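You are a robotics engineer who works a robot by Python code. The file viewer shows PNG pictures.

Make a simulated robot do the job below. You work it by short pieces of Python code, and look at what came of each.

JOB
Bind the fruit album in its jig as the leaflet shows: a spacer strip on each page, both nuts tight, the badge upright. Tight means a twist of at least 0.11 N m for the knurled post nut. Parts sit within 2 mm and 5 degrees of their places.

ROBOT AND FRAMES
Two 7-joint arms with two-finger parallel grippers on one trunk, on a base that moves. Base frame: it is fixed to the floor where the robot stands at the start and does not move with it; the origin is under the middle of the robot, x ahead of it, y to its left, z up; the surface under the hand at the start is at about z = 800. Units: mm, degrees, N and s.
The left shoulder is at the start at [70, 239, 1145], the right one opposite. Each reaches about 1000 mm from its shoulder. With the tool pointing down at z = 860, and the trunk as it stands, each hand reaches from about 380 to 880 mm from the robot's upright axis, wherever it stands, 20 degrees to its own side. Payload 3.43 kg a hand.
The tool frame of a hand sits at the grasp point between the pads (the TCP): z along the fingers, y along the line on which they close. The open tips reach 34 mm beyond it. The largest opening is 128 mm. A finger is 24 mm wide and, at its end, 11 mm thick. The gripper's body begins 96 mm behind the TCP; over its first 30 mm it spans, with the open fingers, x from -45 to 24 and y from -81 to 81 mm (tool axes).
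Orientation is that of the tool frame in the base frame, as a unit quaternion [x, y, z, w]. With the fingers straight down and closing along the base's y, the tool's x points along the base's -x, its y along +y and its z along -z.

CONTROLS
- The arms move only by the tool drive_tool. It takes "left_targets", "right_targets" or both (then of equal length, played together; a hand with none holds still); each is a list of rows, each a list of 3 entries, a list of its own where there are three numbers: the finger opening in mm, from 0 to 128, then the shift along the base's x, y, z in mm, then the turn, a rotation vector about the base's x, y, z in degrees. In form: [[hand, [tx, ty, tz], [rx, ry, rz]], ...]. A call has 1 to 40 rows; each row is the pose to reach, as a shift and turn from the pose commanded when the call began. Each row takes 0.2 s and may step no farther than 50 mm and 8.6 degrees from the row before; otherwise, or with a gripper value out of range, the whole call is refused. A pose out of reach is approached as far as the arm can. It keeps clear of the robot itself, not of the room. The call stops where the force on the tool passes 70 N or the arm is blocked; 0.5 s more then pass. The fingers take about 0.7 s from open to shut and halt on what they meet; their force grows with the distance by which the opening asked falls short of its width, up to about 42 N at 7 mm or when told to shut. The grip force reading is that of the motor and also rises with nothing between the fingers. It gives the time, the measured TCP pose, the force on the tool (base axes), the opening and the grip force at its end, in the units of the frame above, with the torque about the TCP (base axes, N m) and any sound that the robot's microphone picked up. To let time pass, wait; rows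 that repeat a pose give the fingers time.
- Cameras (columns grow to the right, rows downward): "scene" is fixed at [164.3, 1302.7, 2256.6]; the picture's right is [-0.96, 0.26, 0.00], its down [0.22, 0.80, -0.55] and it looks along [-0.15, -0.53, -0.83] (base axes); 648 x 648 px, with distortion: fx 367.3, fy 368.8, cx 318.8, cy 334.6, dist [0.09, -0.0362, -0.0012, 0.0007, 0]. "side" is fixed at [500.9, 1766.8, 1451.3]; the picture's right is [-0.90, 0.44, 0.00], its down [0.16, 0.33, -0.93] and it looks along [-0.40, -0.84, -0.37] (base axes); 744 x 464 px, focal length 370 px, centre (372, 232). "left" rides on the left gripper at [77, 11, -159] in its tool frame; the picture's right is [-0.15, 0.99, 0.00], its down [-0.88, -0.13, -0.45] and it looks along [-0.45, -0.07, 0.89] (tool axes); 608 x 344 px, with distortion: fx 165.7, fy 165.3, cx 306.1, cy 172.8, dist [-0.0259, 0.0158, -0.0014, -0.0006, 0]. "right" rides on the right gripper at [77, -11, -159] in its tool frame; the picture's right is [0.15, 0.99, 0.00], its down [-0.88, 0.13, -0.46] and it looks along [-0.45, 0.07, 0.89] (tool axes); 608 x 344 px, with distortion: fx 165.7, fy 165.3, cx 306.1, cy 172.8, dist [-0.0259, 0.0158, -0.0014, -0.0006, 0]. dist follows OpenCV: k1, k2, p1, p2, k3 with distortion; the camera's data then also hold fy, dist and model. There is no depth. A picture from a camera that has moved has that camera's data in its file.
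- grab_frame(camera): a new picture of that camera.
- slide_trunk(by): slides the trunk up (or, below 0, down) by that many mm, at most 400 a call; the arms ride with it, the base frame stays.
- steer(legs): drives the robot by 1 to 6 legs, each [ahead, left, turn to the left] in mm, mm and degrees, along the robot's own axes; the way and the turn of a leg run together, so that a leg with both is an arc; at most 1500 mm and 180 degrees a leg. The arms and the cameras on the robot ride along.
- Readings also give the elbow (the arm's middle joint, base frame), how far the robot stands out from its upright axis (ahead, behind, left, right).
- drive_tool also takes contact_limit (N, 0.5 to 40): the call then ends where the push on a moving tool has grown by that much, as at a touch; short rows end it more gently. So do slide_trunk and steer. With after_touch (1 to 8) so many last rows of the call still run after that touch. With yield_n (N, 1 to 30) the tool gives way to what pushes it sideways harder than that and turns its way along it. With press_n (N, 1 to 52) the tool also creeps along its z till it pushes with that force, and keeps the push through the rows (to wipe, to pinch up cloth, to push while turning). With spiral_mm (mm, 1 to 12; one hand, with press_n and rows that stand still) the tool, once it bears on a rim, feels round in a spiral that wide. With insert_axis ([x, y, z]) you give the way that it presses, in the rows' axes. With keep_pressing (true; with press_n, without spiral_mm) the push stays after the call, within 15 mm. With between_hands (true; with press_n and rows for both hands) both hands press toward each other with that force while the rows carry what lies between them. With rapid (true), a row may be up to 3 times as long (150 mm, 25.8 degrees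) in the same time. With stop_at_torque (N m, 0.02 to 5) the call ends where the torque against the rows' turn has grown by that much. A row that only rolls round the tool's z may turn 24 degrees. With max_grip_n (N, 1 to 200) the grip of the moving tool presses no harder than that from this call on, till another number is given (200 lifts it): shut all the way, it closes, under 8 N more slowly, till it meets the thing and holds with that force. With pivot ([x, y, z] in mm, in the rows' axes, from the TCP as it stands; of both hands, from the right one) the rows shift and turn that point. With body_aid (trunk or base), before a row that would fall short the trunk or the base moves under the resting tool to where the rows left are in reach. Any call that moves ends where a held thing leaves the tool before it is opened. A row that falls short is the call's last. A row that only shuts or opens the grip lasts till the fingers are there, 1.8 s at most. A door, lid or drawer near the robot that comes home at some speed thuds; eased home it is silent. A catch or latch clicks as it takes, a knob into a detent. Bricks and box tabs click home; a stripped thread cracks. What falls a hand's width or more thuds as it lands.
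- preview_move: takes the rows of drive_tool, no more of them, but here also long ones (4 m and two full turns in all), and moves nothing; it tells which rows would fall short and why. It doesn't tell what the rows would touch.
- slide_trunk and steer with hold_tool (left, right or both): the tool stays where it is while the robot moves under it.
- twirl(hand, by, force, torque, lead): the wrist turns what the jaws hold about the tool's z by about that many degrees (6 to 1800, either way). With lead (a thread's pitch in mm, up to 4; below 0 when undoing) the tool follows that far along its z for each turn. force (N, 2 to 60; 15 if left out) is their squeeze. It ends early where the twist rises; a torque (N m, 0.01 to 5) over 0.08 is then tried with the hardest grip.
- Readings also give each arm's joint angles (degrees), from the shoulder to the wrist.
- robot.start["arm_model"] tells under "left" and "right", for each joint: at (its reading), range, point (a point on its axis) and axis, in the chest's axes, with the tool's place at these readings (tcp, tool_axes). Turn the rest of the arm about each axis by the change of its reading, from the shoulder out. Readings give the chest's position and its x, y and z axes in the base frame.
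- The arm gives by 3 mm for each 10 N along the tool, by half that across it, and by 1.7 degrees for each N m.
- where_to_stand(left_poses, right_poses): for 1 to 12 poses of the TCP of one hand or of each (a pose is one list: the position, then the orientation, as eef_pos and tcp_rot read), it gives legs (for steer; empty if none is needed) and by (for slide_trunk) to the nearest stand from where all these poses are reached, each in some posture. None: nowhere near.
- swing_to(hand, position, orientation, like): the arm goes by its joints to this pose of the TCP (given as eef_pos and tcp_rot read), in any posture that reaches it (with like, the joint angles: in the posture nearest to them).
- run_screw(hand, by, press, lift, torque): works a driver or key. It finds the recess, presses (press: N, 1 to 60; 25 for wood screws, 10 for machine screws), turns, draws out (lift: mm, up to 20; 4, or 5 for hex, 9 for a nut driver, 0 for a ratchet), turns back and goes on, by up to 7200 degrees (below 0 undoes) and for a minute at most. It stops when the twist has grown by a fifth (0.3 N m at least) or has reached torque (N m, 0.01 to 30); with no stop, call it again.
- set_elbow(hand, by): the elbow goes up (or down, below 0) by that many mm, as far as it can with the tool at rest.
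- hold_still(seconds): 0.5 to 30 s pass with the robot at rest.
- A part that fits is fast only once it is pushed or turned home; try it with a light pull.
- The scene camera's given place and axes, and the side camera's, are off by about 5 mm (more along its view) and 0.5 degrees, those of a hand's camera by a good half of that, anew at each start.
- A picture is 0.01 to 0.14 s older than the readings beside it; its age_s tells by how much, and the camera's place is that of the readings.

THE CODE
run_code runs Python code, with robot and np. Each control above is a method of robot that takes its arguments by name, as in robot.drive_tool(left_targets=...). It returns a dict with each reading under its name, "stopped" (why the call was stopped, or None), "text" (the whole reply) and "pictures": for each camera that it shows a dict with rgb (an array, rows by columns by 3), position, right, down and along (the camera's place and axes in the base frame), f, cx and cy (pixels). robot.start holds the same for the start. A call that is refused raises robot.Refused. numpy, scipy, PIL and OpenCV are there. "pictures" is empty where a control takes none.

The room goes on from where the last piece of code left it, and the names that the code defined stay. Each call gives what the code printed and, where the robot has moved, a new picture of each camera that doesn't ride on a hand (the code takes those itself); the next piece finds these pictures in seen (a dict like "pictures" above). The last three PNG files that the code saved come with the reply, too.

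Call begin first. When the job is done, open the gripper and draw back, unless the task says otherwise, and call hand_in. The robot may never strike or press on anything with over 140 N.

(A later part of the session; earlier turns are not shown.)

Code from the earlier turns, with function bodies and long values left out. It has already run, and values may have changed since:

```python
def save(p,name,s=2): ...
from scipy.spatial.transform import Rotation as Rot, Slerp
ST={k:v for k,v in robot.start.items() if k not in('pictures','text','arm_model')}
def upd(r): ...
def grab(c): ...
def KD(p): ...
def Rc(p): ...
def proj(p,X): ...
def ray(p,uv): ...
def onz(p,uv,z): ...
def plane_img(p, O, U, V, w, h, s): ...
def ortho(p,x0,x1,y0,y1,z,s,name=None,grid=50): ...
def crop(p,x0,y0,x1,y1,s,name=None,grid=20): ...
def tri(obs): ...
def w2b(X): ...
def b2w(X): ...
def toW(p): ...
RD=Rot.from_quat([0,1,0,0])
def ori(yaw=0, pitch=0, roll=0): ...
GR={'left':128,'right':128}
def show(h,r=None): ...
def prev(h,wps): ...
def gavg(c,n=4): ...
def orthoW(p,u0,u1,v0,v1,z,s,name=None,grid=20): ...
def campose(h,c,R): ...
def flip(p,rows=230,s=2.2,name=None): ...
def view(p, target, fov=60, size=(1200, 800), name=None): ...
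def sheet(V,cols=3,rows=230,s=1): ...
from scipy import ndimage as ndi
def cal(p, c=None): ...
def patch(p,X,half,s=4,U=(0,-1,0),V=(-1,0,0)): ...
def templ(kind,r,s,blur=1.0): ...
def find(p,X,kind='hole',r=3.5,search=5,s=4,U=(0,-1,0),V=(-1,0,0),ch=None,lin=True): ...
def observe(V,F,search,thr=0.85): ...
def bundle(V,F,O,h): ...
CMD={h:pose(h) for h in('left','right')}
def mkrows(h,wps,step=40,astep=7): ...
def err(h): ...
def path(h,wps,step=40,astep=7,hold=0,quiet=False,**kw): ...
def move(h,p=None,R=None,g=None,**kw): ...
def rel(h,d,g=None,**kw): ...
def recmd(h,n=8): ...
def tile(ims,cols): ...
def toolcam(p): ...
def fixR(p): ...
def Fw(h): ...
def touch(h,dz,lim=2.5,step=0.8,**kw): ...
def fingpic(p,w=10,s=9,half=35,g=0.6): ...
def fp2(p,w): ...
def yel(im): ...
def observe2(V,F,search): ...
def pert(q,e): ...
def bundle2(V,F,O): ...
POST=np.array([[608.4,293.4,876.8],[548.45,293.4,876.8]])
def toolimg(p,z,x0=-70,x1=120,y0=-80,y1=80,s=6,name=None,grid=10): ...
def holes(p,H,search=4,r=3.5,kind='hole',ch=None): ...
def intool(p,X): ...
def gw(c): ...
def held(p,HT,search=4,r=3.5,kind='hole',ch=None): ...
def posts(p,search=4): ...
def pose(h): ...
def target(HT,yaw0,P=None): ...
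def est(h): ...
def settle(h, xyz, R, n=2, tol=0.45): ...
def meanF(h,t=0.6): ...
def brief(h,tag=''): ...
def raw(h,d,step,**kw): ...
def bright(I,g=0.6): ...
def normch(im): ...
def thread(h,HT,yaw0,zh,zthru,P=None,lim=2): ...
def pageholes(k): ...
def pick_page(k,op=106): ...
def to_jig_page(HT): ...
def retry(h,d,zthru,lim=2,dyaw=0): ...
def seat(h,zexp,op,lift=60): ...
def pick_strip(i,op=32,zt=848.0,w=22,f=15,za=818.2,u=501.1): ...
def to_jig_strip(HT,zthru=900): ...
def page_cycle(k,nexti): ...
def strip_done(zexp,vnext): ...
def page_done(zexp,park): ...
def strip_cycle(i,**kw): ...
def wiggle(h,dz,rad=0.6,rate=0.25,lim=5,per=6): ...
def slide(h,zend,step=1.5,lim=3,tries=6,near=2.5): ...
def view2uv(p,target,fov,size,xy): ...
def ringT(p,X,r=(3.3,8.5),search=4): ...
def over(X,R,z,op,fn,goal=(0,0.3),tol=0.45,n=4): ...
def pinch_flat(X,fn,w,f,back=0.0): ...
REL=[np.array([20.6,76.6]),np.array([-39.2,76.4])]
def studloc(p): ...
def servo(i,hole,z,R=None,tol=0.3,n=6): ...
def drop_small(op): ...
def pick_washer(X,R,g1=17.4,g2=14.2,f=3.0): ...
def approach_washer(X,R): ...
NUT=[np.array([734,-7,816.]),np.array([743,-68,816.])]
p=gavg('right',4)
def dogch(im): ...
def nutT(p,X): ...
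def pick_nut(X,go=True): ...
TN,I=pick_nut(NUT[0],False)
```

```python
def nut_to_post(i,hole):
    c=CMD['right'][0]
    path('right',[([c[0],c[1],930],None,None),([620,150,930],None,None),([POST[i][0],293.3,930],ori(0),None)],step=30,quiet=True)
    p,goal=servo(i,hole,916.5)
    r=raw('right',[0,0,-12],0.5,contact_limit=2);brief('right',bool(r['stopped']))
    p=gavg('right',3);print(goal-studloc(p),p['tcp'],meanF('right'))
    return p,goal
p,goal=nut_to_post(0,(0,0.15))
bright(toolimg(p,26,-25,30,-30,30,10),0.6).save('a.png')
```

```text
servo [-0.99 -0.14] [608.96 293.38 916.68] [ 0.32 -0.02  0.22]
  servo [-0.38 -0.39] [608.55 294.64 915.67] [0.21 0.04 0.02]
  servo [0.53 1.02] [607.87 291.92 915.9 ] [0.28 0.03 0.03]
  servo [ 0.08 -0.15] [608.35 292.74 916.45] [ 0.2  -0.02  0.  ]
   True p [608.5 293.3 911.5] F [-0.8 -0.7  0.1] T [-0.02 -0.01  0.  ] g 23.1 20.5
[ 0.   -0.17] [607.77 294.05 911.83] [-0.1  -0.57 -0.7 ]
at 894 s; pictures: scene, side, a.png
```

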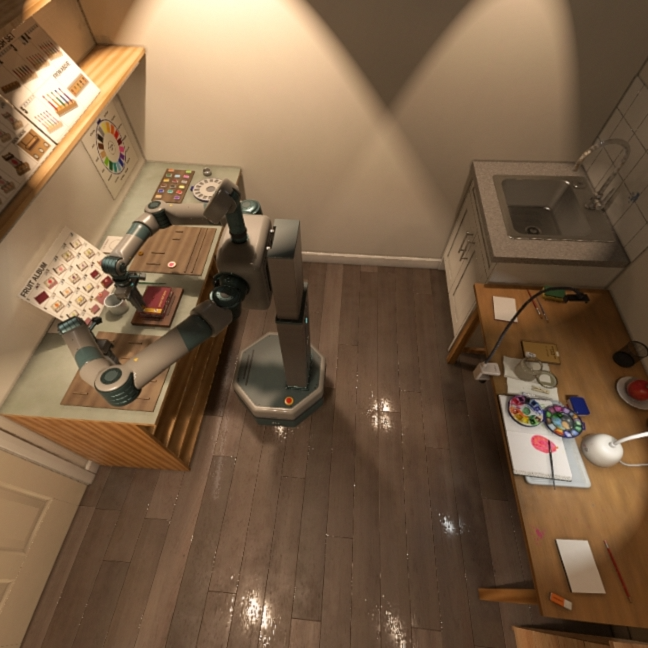

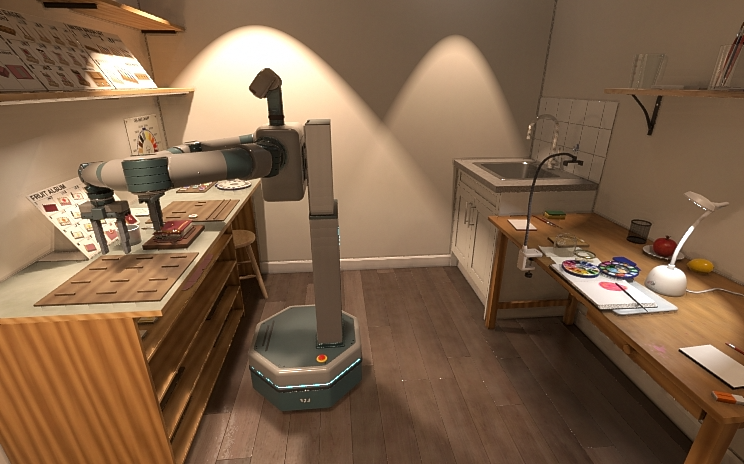

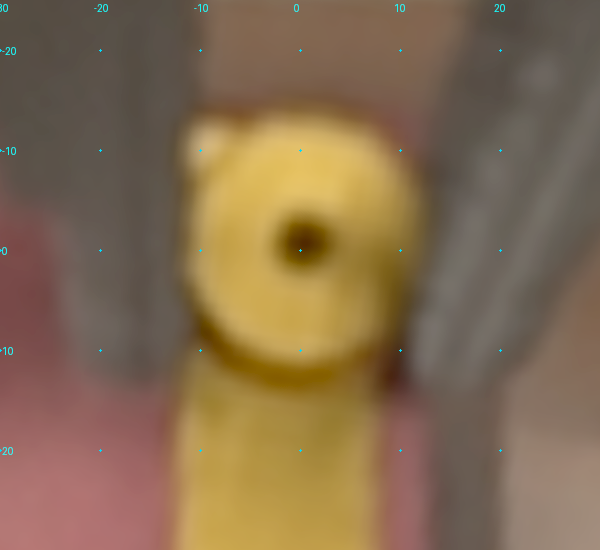

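```python
def spin(deg,press=4,step=10,**kw):
    n=int(round(abs(deg)/step)); rows=[[GR['right'],[0,0,0],[0,0,-deg*i/n]] for i in range(1,n+1)]; rows+=[rows[-1]]*2
    if press: kw['press_n']=press
    r=upd(robot.drive_tool(right_targets=rows,**kw))
    R=Rot.from_euler('z',-deg,degrees=True)*CMD['right'][1]
    if r['stopped']: CMD['right']=pose('right')
    else:
        q=CMD['right'][0].copy(); q[2]=pose('right')[0][2]; CMD['right']=(q,R)
    show('right',r); p=gw('right'); print('    cam',p['tcp'])
    return r
r=spin(120,stop_at_torque=0.12)
if not r['stopped']: r=spin(120,stop_at_torque=0.12)
p=gavg('right',3);bright(toolimg(p,26,-25,30,-30,30,10),0.6).save('a.png')
```

```text
right t 897.1 p [608.7 293.4 906.1] ypr [-120.1    0.3    0. ] F [-1.1 -0.5  3.4] T [ 0.01 -0.03  0.02] g 22.3 17.4 J [78, 8, -82, 91, -102, 97, 22] 
   > right joints allow a turn about the tool's z of: [150.0, -190.0]
    cam [609.39 296.28 906.68]
right t 900.1 p [608.8 293.9 905.7] ypr [119.9   0.2  -0. ] F [-1.1  0.6  3.2] T [-0.   -0.02  0.01] g 22.3 18.0 J [72, 7, -73, 92, -109, 104, 140] 
   > right joints allow a turn about the tool's z of: [30.0, -310.0]
    cam [610.08 295.44 906.66]
at 900 s; pictures: scene, side, a.png
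```

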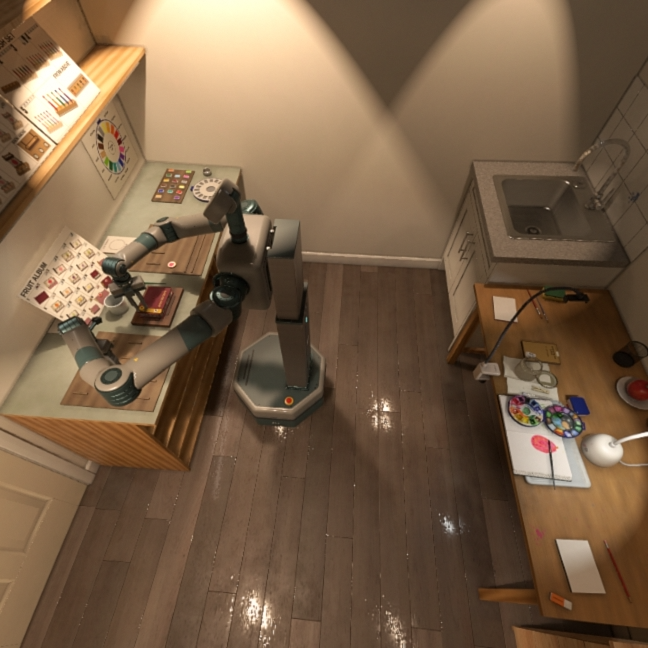

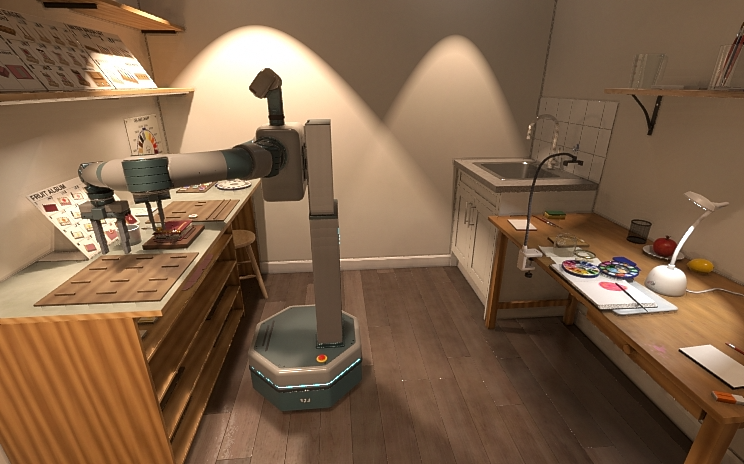

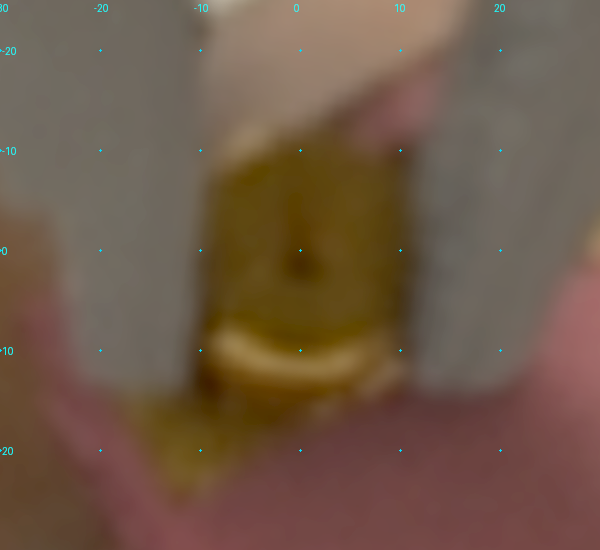

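```python
print(meanF('right'))
for k in range(4):
    r=raw('right',[0,0,0.8],0.4,hold=3);brief('right')
    if Fw('right')[2]<-3.5: break
p=gavg('right',3);bright(toolimg(p,26,-25,30,-30,30,10),0.6).save('a.png')
```

```text
[0.4  0.36 3.6 ]
    p [608.8 293.9 905.7] F [0.3 0.2 3. ] T [0.02 0.01 0.02] g 22.3 17.8
    p [608.8 293.9 905.7] F [0.1 0.4 0. ] T [ 0.04 -0.02 -0.01] g 22.3 17.9
    p [608.8 293.8 905.8] F [-1.  -0.3 -2.7] T [ 0.04 -0.02  0.01] g 22.3 17.8
    p [608.8 293.5 906.4] F [-1.9 -1.1 -4.8] T [0.11 0.01 0.04] g 22.3 17.9
at 905 s; pictures: scene, side, a.png
```

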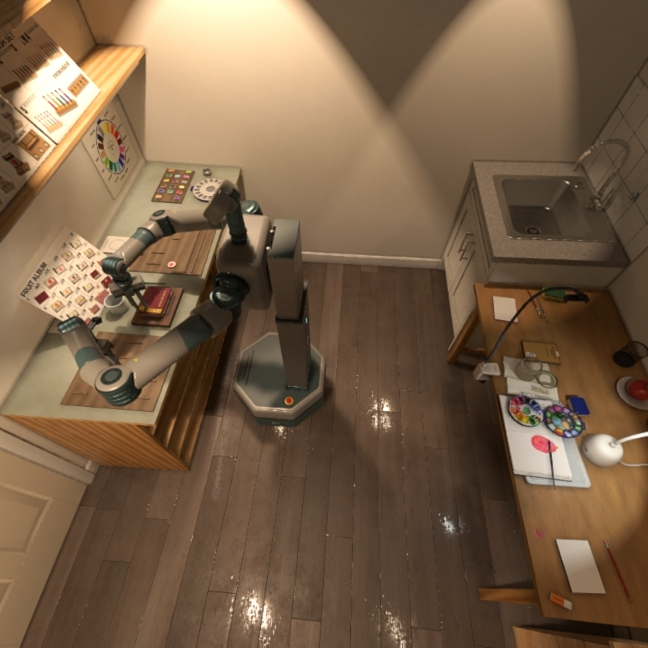

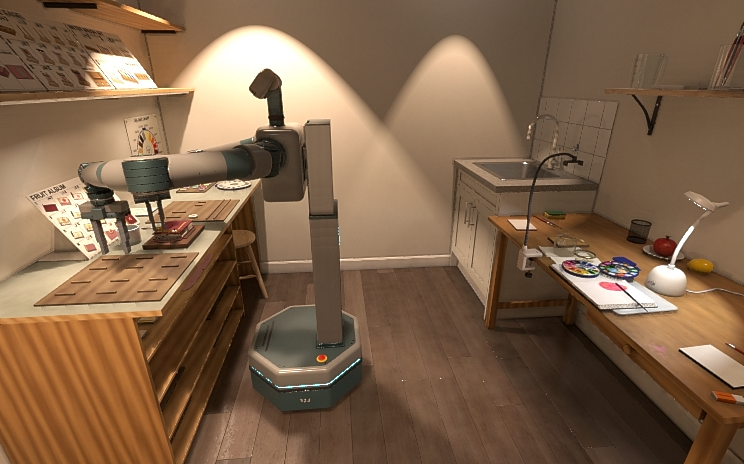

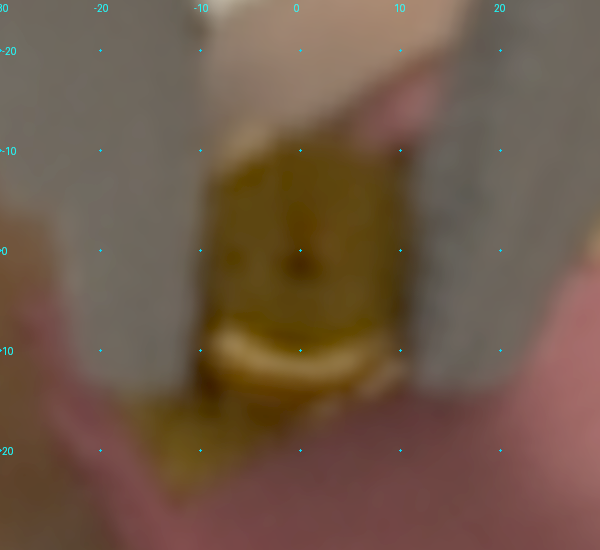

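```python
raw('right',[0,0,-1.5],0.5,hold=2);brief('right')
move('right',g=33,hold=3,quiet=True)
c=CMD['right'][0]
path('right',[(c,ori(-160),None),(c,ori(-80),None),(c,ori(0),None)],astep=8.4,hold=1)
p=gavg('right',3);print(REL[0]-studloc(p),p['tcp']);A=bright(toolimg(p,26,-25,30,-30,30,9),0.6);A.save('a.png')
```

```text
p [608.8 293.8 905.8] F [-1.   0.8 -1.1] T [-0.02 -0.05 -0.02] g 22.3 18.0
right t 914.1 p [609.  293.1 905.7] ypr [ 0.1  0.  -0.2] F [-0.5 -0.5  0.8] T [ 0.   -0.01 -0.03] g 32.5 0.1 J [85, 9, -91, 92, -95, 89, -97] 
   > right joints allow a turn about the tool's z of: [270.0, -70.0]
[0.47 0.75] [609.11 293.2  907.04]
at 914 s; pictures: scene, side, a.png
```

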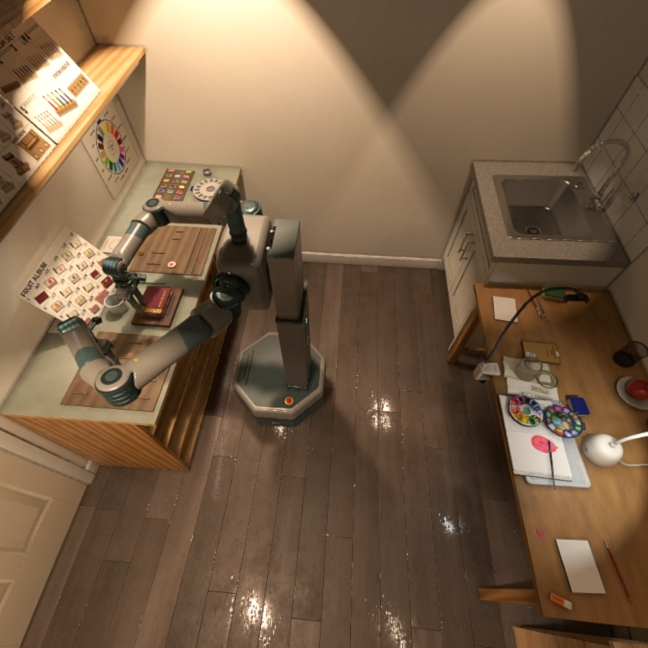

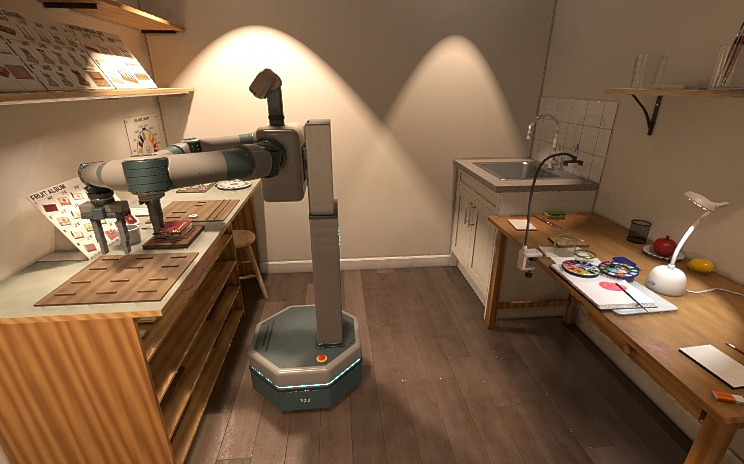

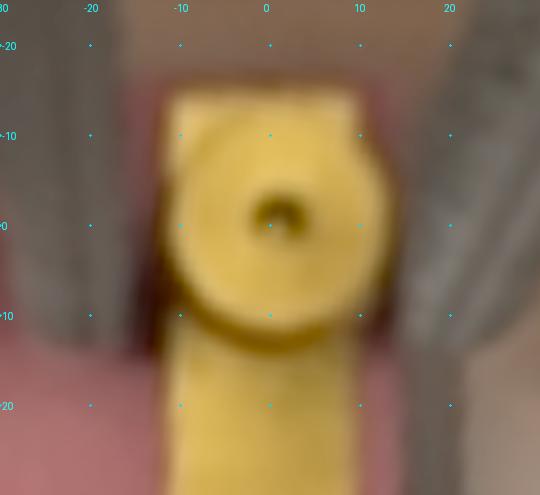

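```python
move('right',CMD['right'][0]+[0.3,0.6,0],hold=1,quiet=True,max_grip_n=200)
def tw(by,torque=0.16,force=12,lead=0.9):
    r=upd(robot.twirl(hand='right',by=by,force=force,torque=torque,lead=lead))
    show('right',r); print({k:v for k,v in r.items() if not k.startswith(('left','right','chest','pictures','text','trunk','robot','stands'))})
    CMD['right']=pose('right'); GR['right']=ST['right_grip_width']; return r
r=tw(720)
p=gavg('right',3);bright(toolimg(p,26,-25,30,-30,30,9),0.6).save('a.png');print(p['tcp'])
```

```text
right t 953.6 p [608.1 293.9 904.5] ypr [179.5   0.5  -0.1] F [0.9 0.  0.7] T [ 0.03 -0.03  0.  ] g 38.2 0.0 J [80, 8, -85, 91, -99, 94, 82] 
   > fingers rolled: 720.0
   > strokes: 5
{'stopped': None, 'time_s': 953.6, 'fingers rolled': 720.0, 'strokes': 5}
[608.73 295.16 904.83]
at 954 s; pictures: scene, side, a.png
```

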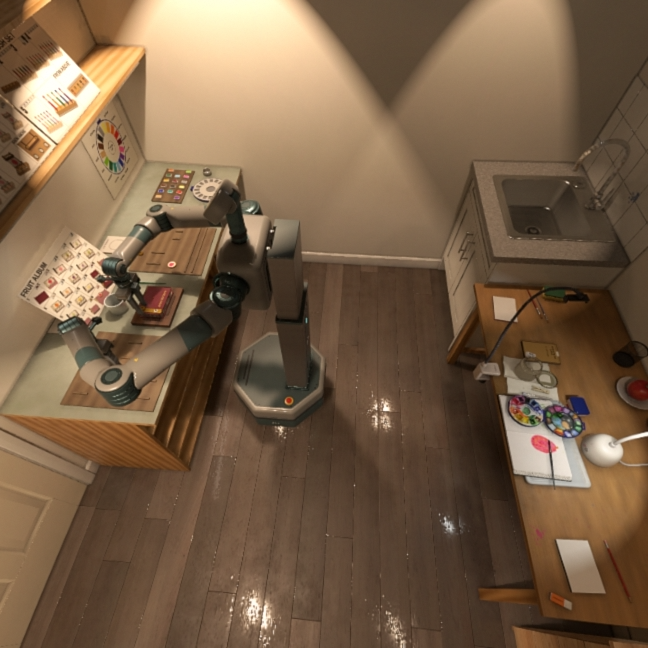

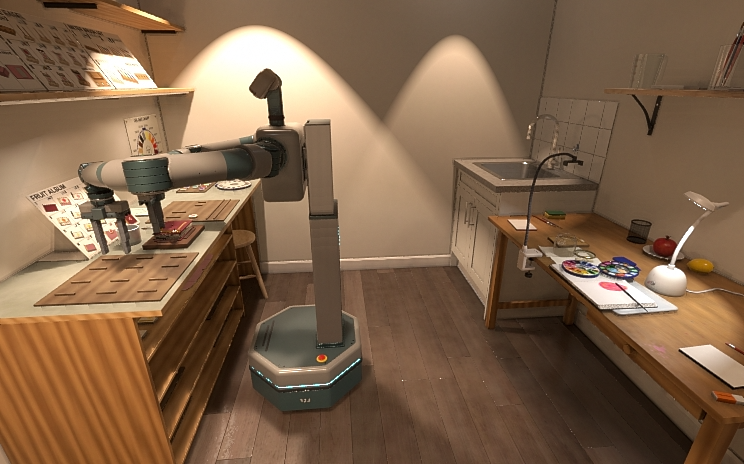

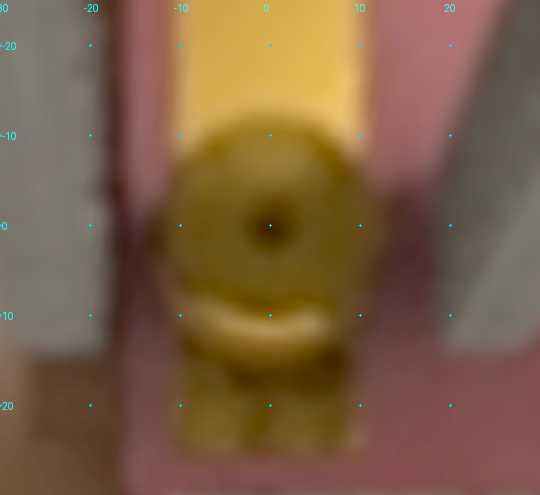

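```python
r=tw(720)
p=gavg('right',3);bright(toolimg(p,26,-25,30,-30,30,9),0.6).save('a.png');print(p['tcp'])
```

```text
right t 997.6 p [609.7 292.8 902.1] ypr [-129.     0.3   -0.1] F [ 0.  -0.1  0.2] T [ 0.02 -0.02 -0.01] g 37.5 0.0 J [82, 9, -88, 91, -98, 92, 32] STOP:the twist at the wrist rose to the torque asked for
   > fingers rolled: 542.0
   > strokes: 5
   > stopped: the twist at the wrist rose to the torque asked for
{'stopped': 'the twist at the wrist rose to the torque asked for', 'time_s': 997.6, 'fingers rolled': 542.0, 'strokes': 5}
[609.84 295.68 902.48]
at 998 s; pictures: scene, side, a.png
```

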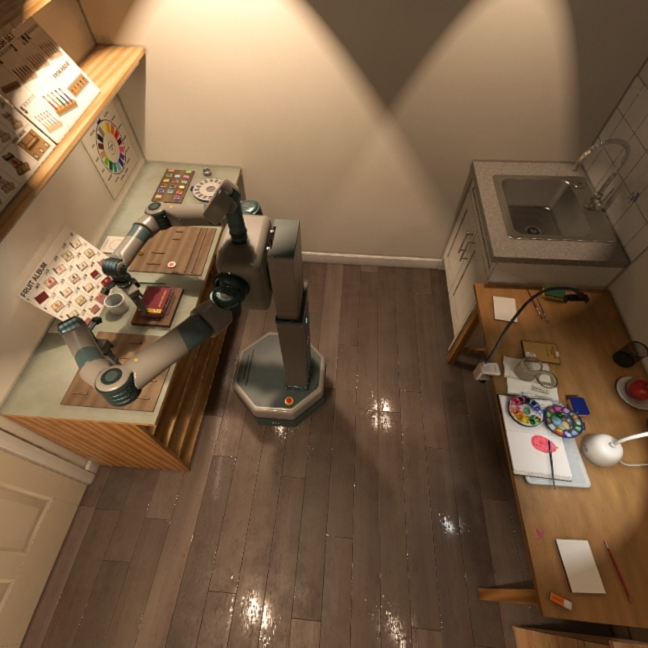

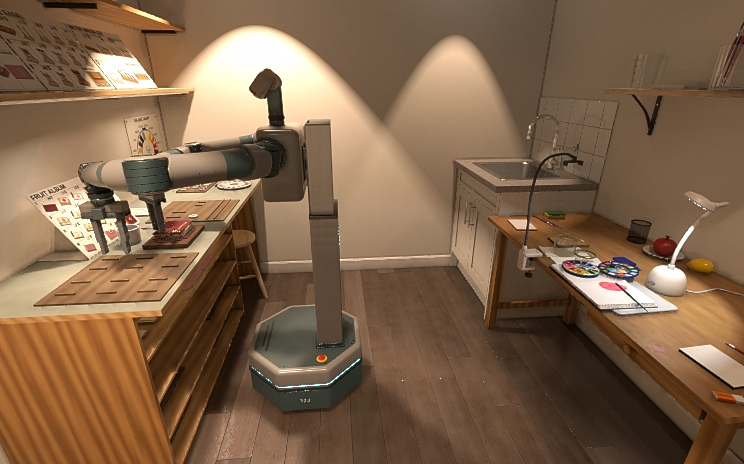

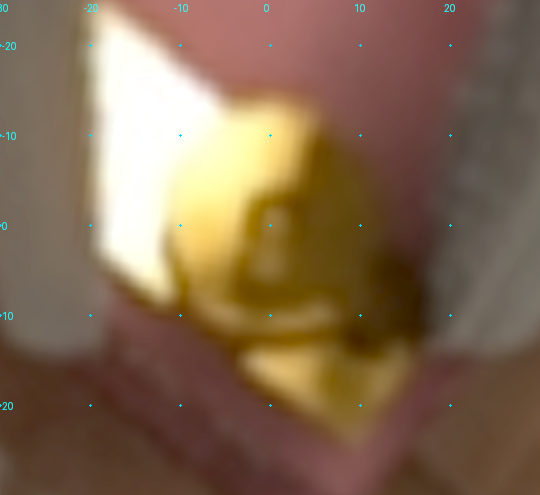

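```python
c=CMD['right'][0]
path('right',[(c+[0,0,20],None,None),([c[0],c[1],935],None,None),([640,150,935],ori(-60),None),([740,-80,925],ori(0),33)],step=25,quiet=True)
move('right',[782,-107,890],hold=1,quiet=True)
p=gavg('right',3)
NUT[1]=np.array([782,-106,819.3]);H,sc=holes(p,[NUT[1]],8,2.6,'hole',dogch);print(H,sc)
bright(orthoW(cal(p),730,830,-160,-50,819.3,5,grid=10),0.7).save('b.png')
assert sc[0]>0.85
NUT[1]=H[0]
TN,I=pick_nut(NUT[1]);I.save('a.png')
```

```text
[[ 784.13 -107.94  819.3 ]] [0.97]
  off [-0.51 -0.25  1.6 ] [ 0.08  0.26 -0.11]
  see [ 0.38 -0.11 40.82] 0.94 [-0.05  0.19 -0.03]
   down False p [ 784.3 -106.5  844.6] F [-0.6  0.6 -0.3] T [-0.02 -0.02  0.02] g 33.3 0.1
  low [ 0.31 -0.66 25.3 ] 0.94
   shut p [ 783.9 -106.1  844.6] F [ 0.7 -0.1  0.6] T [ 0.03 -0.04 -0.02] g 23.4 20.4
(array([[-0.19,  0.07, 25.3 ]]), [0.89])
   up p [ 783.5 -106.2  868.9] F [-0.   0.9  0.8] T [ 0.02 -0.02  0.02] g 23.4 20.3
(array([[-2.34,  0.19, 25.3 ]]), [0.85])
at 1013 s; pictures: scene, side, b.png, a.png
```

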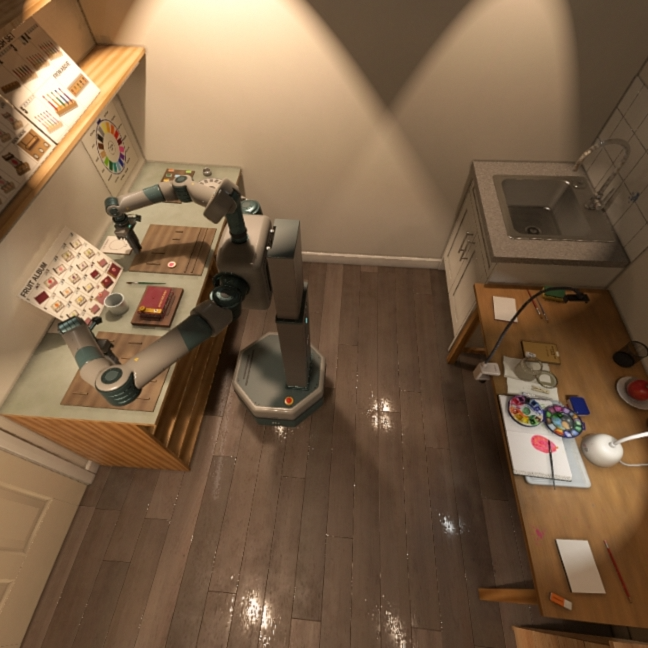

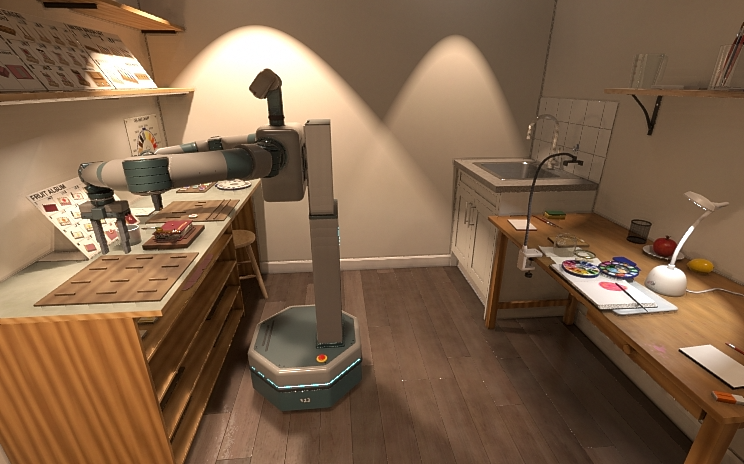

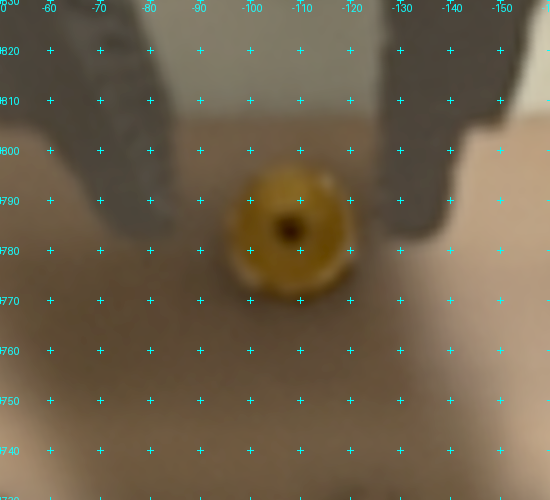

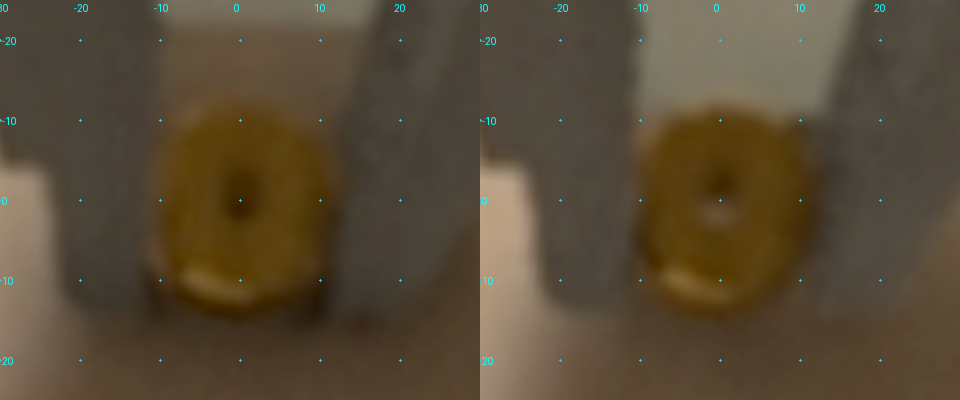

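```python
p,goal=nut_to_post(1,(-0.6,0.15))
A=bright(toolimg(p,26,-25,30,-30,30,8),0.6)
r=spin(120,stop_at_torque=0.12)
if not r['stopped']: r=spin(120,stop_at_torque=0.12)
p=gavg('right',3);tile([A,bright(toolimg(p,26,-25,30,-30,30,8),0.6)],2).save('a.png')
```

```text
servo [ 0.73 -1.45] [548.27 294.98 915.56] [-0.05  0.09 -0.08]
  servo [ 1.54 -0.77] [547.2  294.06 916.45] [-0.06  0.17 -0.05]
  servo [0.05 0.42] [548.23 292.26 916.41] [-0.08  0.12  0.  ]
  servo [0.09 0.5 ] [548.28 292.22 916.43] [-0.08  0.11 -0.02]
  servo [-0.37 -0.14] [548.35 294.25 915.81] [-0.09  0.2   0.05]
  servo [-0.52 -0.44] [548.37 294.27 915.82] [-0.08  0.19  0.05]
   True p [547.8 292.7 907.3] F [-0.8  0.2 -0.3] T [-0.01 -0.01 -0.02] g 23.4 20.9
[-0.51  0.13] [546.84 293.05 906.25] [-1.17  0.84 -0.2 ]
right t 1029.6 p [548.  292.7 906.8] ypr [-120.2    0.3    0. ] F [-0.5  0.   3.9] T [ 0.04 -0.04  0.  ] g 22.8 16.9 J [79, 10, -85, 103, -100, 96, 32] 
   > right joints allow a turn about the tool's z of: [140.0, -200.0]
    cam [548.35 295.41 907.1 ]
right t 1032.9 p [548.6 294.4 906.2] ypr [119.7   0.2   0.1] F [-1.2  0.8  2.5] T [ 0.02 -0.05  0.02] g 22.8 17.3 J [72, 9, -76, 103, -105, 104, 151] 
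   > right joints allow a turn about the tool's z of: [20.0, -320.0]
    cam [549.18 295.15 906.55]
at 1033 s; pictures: scene, side, a.png
```

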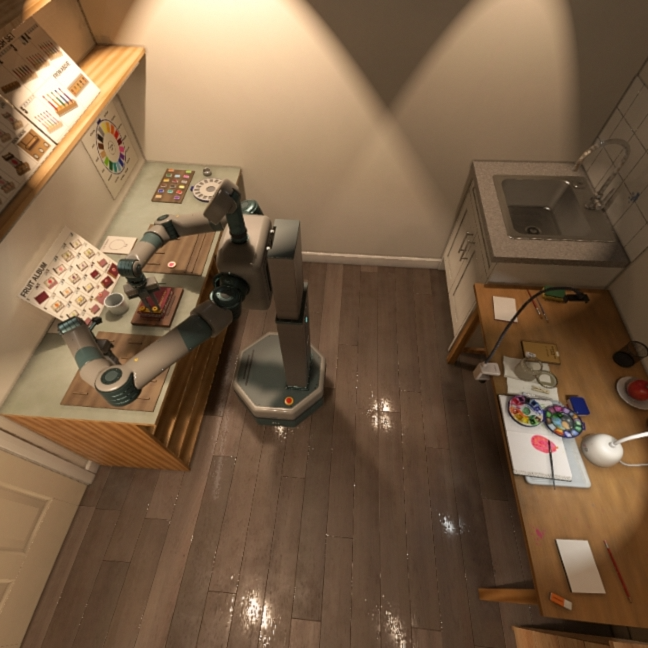

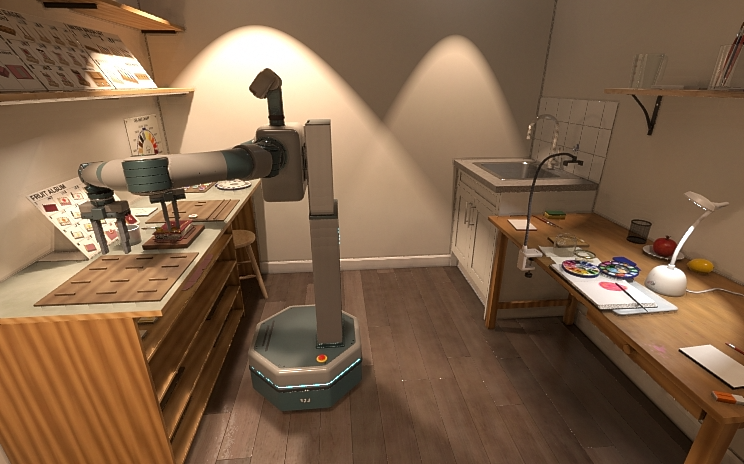

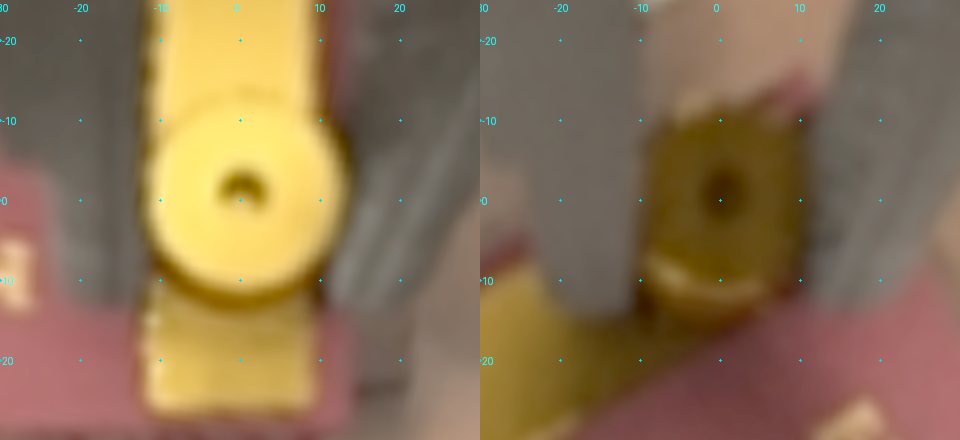

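```python
n=0
for k in range(5):
    r=raw('right',[0,0,0.8],0.4,hold=3);brief('right');n+=1
    if Fw('right')[2]<-3.5: break
eng=Fw('right')[2]<-3.5
raw('right',[0,0,-1.5 if eng else -0.8*n],0.5,hold=2);brief('right')
if eng:
    move('right',g=33,hold=3,quiet=True)
    c=CMD['right'][0]
    path('right',[(c,ori(-160),None),(c,ori(-80),None),(c,ori(0),None)],astep=8.4,hold=1)
    p=gavg('right',3);print(REL[1]-studloc(p),p['tcp']);bright(toolimg(p,26,-25,30,-30,30,9),0.6).save('a.png')
```

```text
p [548.2 294.3 906.2] F [1.2 0.6 0.8] T [-0.01 -0.03  0.  ] g 22.8 17.1
    p [548.2 294.3 906.2] F [ 0.1  1.4 -0.3] T [ 0.03 -0.02 -0.01] g 22.8 17.6
    p [548.3 294.2 906.4] F [-0.3  0.5 -3.5] T [ 0.05  0.03 -0.01] g 22.8 16.8
    p [548.6 293.5 907.2] F [-1.4  0.  -3.3] T [ 0.04  0.08 -0.05] g 22.8 17.3
    p [549.2 294.2 907.6] F [ 0.7 -1.  -3.6] T [ 0.05  0.1  -0.01] g 22.8 17.1
    p [548.8 294.9 906.6] F [-0.2  0.7 -1.8] T [-0.05  0.01  0.01] g 22.8 17.4
right t 1047.6 p [549.2 292.8 908.3] ypr [ 0.1 -0.2  0.2] F [-0.2  0.2 -0.6] T [0.02 0.02 0.04] g 32.5 0.0 J [85, 10, -91, 103, -96, 89, -87] 
   > right joints allow a turn about the tool's z of: [260.0, -80.0]
[0.64 0.76] [548.57 293.7  907.41]
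at 1048 s; pictures: scene, side, a.png
```

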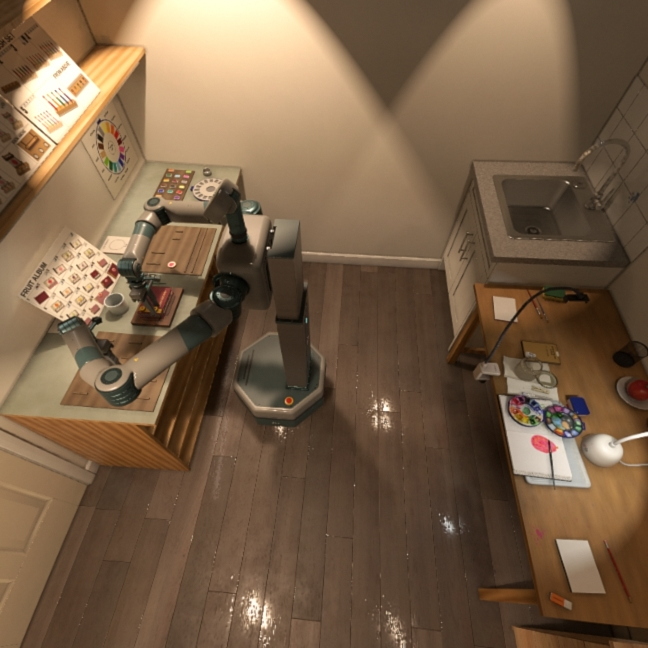

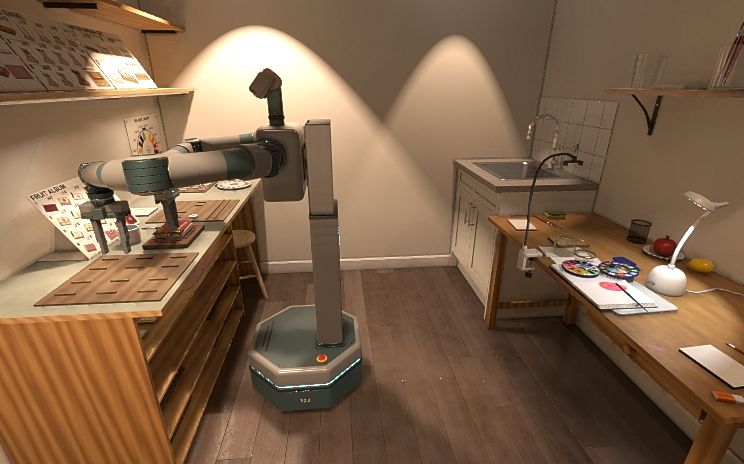

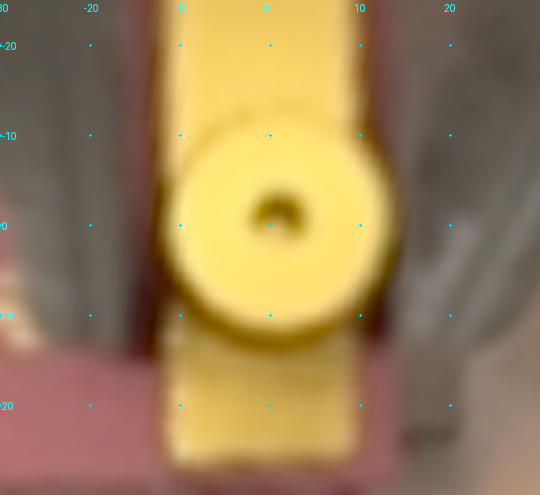

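```python
move('right',CMD['right'][0]+[0.4,0.6,-1.5],hold=1,quiet=True,max_grip_n=200)
r=tw(900)
if not r['stopped']: r=tw(720)
p=gavg('right',3);bright(toolimg(p,26,-25,30,-30,30,9),0.6).save('a.png');print(p['tcp'])
```

```text
right t 1098.0 p [548.3 293.3 902.6] ypr [179.7   0.6   0.1] F [ 0.   0.2 -0.2] T [-0.02 -0.01 -0.02] g 38.0 0.1 J [77, 9, -83, 102, -101, 97, 92] 
   > fingers rolled: 900.0
   > strokes: 6
{'stopped': None, 'time_s': 1098.0, 'fingers rolled': 900.0, 'strokes': 6}
right t 1131.8 p [548.9 293.  902.4] ypr [-96.7   0.6  -0.6] F [ 0.5  0.9 -1. ] T [-0.01 -0.03  0.02] g 38.3 0.1 J [81, 10, -88, 102, -98, 93, 9] STOP:the twist at the wrist rose to the torque asked for
   > fingers rolled: 326.0
   > strokes: 4
   > stopped: the twist at the wrist rose to the torque asked for
{'stopped': 'the twist at the wrist rose to the torque asked for', 'time_s': 1131.8, 'fingers rolled': 326.0, 'strokes': 4}
[549.19 293.62 902.81]
at 1132 s; pictures: scene, side, a.png
```

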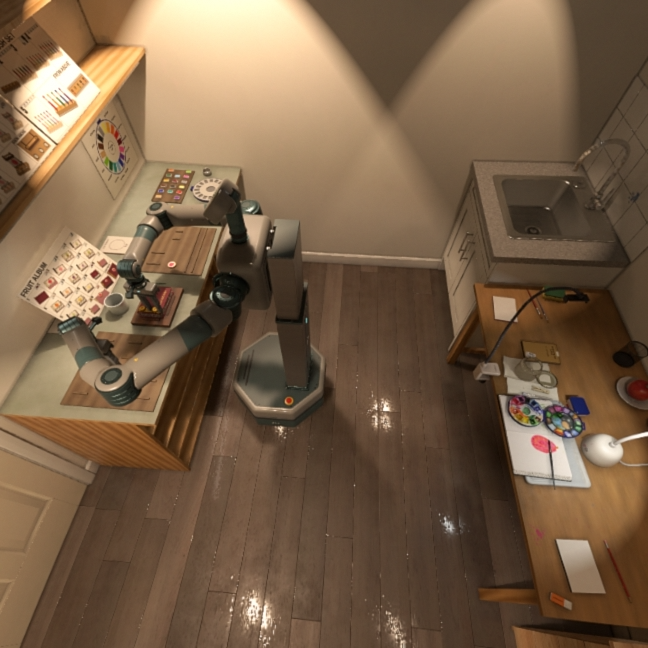

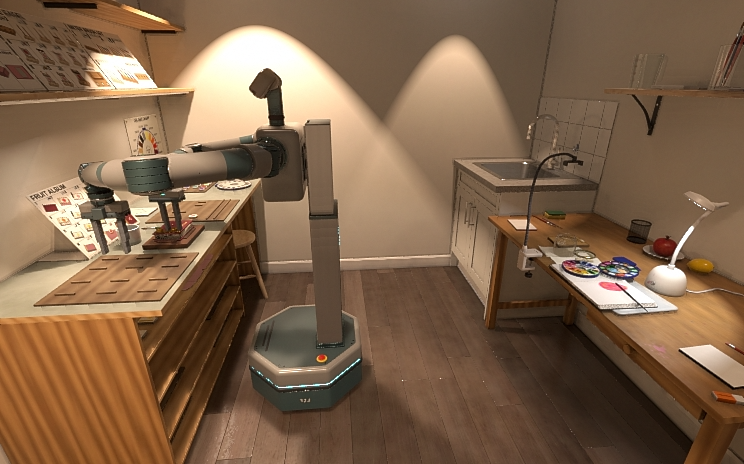

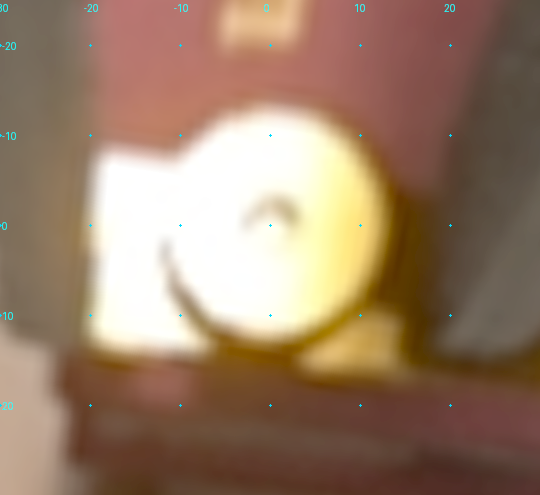

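```python
def meanT(n=6):
    T=[]
    for i in range(n):
        upd(robot.hold_still(seconds=0.5)); T.append(np.r_[b2w(ST['right_torque']),Fw('right')])
    return np.mean(T,0)
def check_nut(maxdeg=6,goal=0.145):
    t0=meanT();print('free',t0.round(3))
    move('right',g=0,max_grip_n=35,hold=4,quiet=True);brief('right');print('gripped',meanT(4).round(3))
    tot=0
    while tot<maxdeg:
        r=upd(robot.drive_tool(right_targets=[[0,[0,0,0],[0,0,-0.5]],[0,[0,0,0],[0,0,-1.0]],[0,[0,0,0],[0,0,-1.0]]]));tot+=1
        CMD['right']=(CMD['right'][0],Rot.from_euler('z',-1,degrees=True)*CMD['right'][1])
        t=meanT();y=(pose('right')[1]*RD.inv()).as_euler('ZYX',degrees=True)[0];print(tot,round(y,1),np.array2string(t-t0,precision=3))
        for l in r['text'].split('\n'):
            if not l.startswith(('left','right','time_s','trunk','robot x','stands','chest')): print('  >',l)
        if t[2]-t0[2]>goal: break
    move('right',g=36,hold=3,quiet=True)
check_nut()
```

```text
free [ 0.   -0.01 -0.01 -0.22  0.01  0.03]
    p [548.6 293.1 902.4] F [ 0.1 -2.6  0. ] T [-0.09 -0.    0.06] g 22.6 32.7
gripped [-0.06  0.02  0.09 -0.35 -2.4   0.03]
1 -97.4 [ 0.026 -0.042  0.225  0.323  0.656  0.2  ]
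at 1144 s; pictures: scene, side
```

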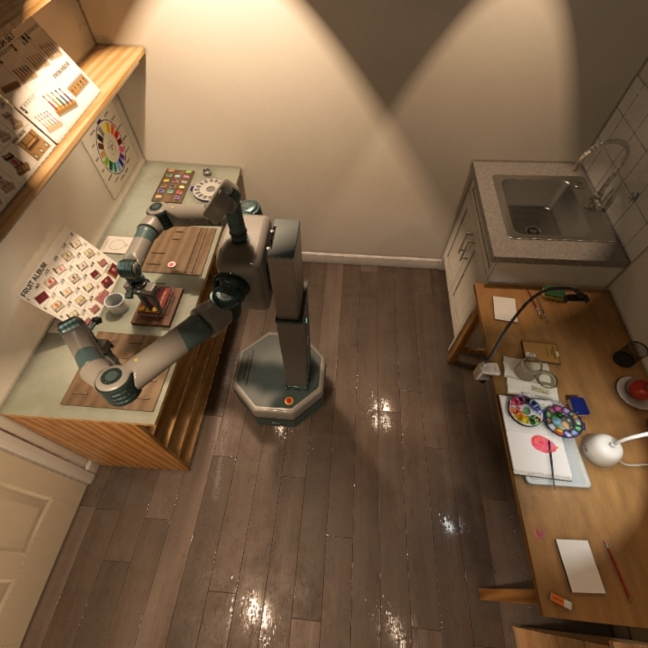

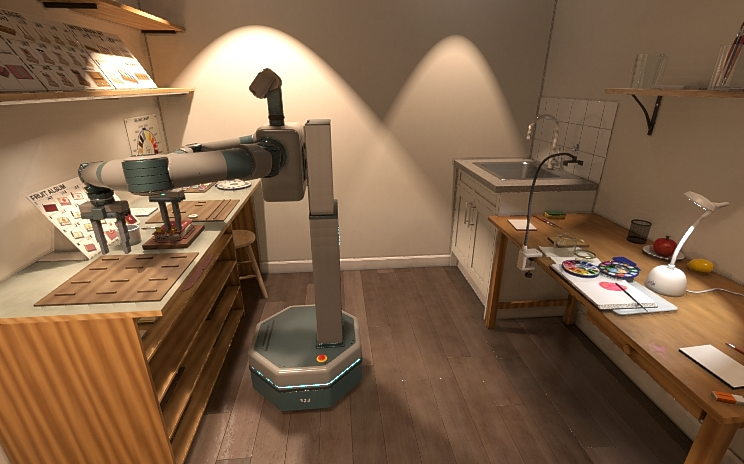

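```python
def check_nut(maxdeg=8,goal=0.145,st=0.5):
    t0=meanT();print('free',t0.round(3))
    move('right',g=0,max_grip_n=25,hold=4,quiet=True);brief('right');t=meanT(4);print('gripped',(t-t0).round(3))
    tot=0
    while tot<maxdeg and t[2]-t0[2]<goal:
        r=upd(robot.drive_tool(right_targets=[[0,[0,0,0],[0,0,-st]]]*3));tot+=st
        CMD['right']=(CMD['right'][0],Rot.from_euler('z',-st,degrees=True)*CMD['right'][1])
        t=meanT();y=(pose('right')[1]*RD.inv()).as_euler('ZYX',degrees=True)[0];print(tot,round(y,1),np.array2string(t-t0,precision=3))
        for l in r['text'].split('\n'):
            if not l.startswith(('left','right','time_s','trunk','robot x','stands','chest')): print('  >',l)
    move('right',g=36,hold=3,quiet=True)
c=CMD['right'][0]
path('right',[(c+[0,0,22],None,None),([608.5,293.5,925],ori(0),None)],step=15,quiet=True)
p,goal=servo(0,(0,0.2),916,tol=0.5,n=4)
r=raw('right',[0,0,903-CMD['right'][0][2]],1.5,contact_limit=2.5);brief('right',bool(r['stopped']))
p=gavg('right',3);print(goal-studloc(p));bright(toolimg(p,26,-25,30,-30,30,9),0.6).save('a.png')
if not r['stopped']: check_nut()
```

```text
servo [-0.26 -0.46] [608.45 293.21 916.98] [ 0.2   0.41 -0.39]
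   False p [607.2 294.6 904. ] F [-0.5 -0.4 -0.7] T [-0.01 -0.01  0.  ] g 36.6 0.1
[-0.16  0.37]
free [-0.01  0.01  0.   -0.24 -0.07  0.5 ]
    p [607.2 294.9 903.9] F [ 1.1 -0.7 -0.1] T [ 0.02 -0.02 -0.02] g 23.6 24.7
gripped [ 0.04  0.    0.   -0.24  0.51 -0.68]
0.5 -0.5 [ 0.04  -0.026  0.175 -0.045  0.357 -0.867]
at 1162 s; pictures: scene, side, a.png
```

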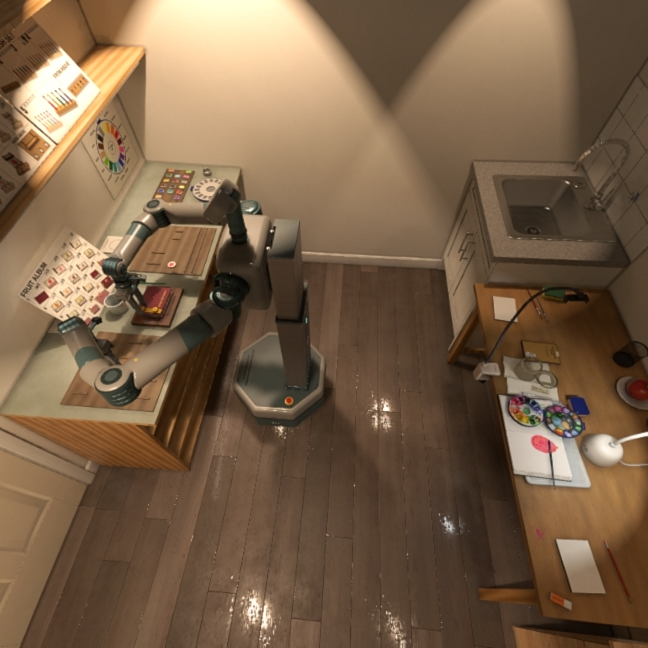

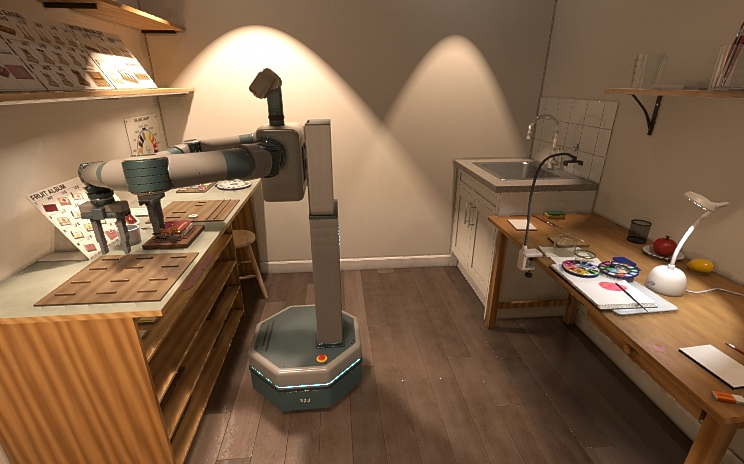

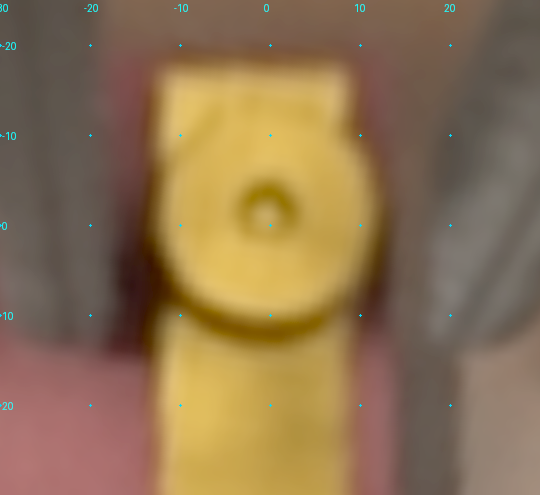

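```python
c=CMD['right'][0]
path('right',[(c+[0,0,25],None,None),([620,100,935],ori(0),60),([640,-40,930],ori(0,20),None)],step=25,quiet=True)
R2=ori(0,45)
t_=campose('right',[530,-44,912],R2);print(t_)
move('right',t_+[0,0,20],R2,hold=1);B1=gavg('right',4)
path('right',[([660,-40,920],ori(0,15),None),([640,-40,875],ori(0),None)],quiet=True,hold=1);B2=gavg('right',4)
path('right',[([597,-44,890],ori(-70),None),([580,-58,870],ori(-140),None)],quiet=True,hold=1);B3=gavg('right',4)
tile([orthoW(cal(p),567,627,-74,-14,817,7.5,grid=10) for p in(B1,B2,B3)],3).save('a.png')
bright(view(cal(B1),[597,-44,812],40,(900,700)),0.8).save('b.png')
```

```text
[696.88 -33.   854.02]
right t 1167.2 p [696.5 -31.9 874.7] ypr [-0.2 44.8  0.2] F [-0.2  1.  -0.1] T [-0.01 -0.01  0.01] g 60.5 0.0 J [71, 53, -91, 119, -153, 68, -100] 
   > right joints allow a turn about the tool's z of: [320.0, -110.0]
at 1174 s; pictures: scene, side, a.png, b.png
```

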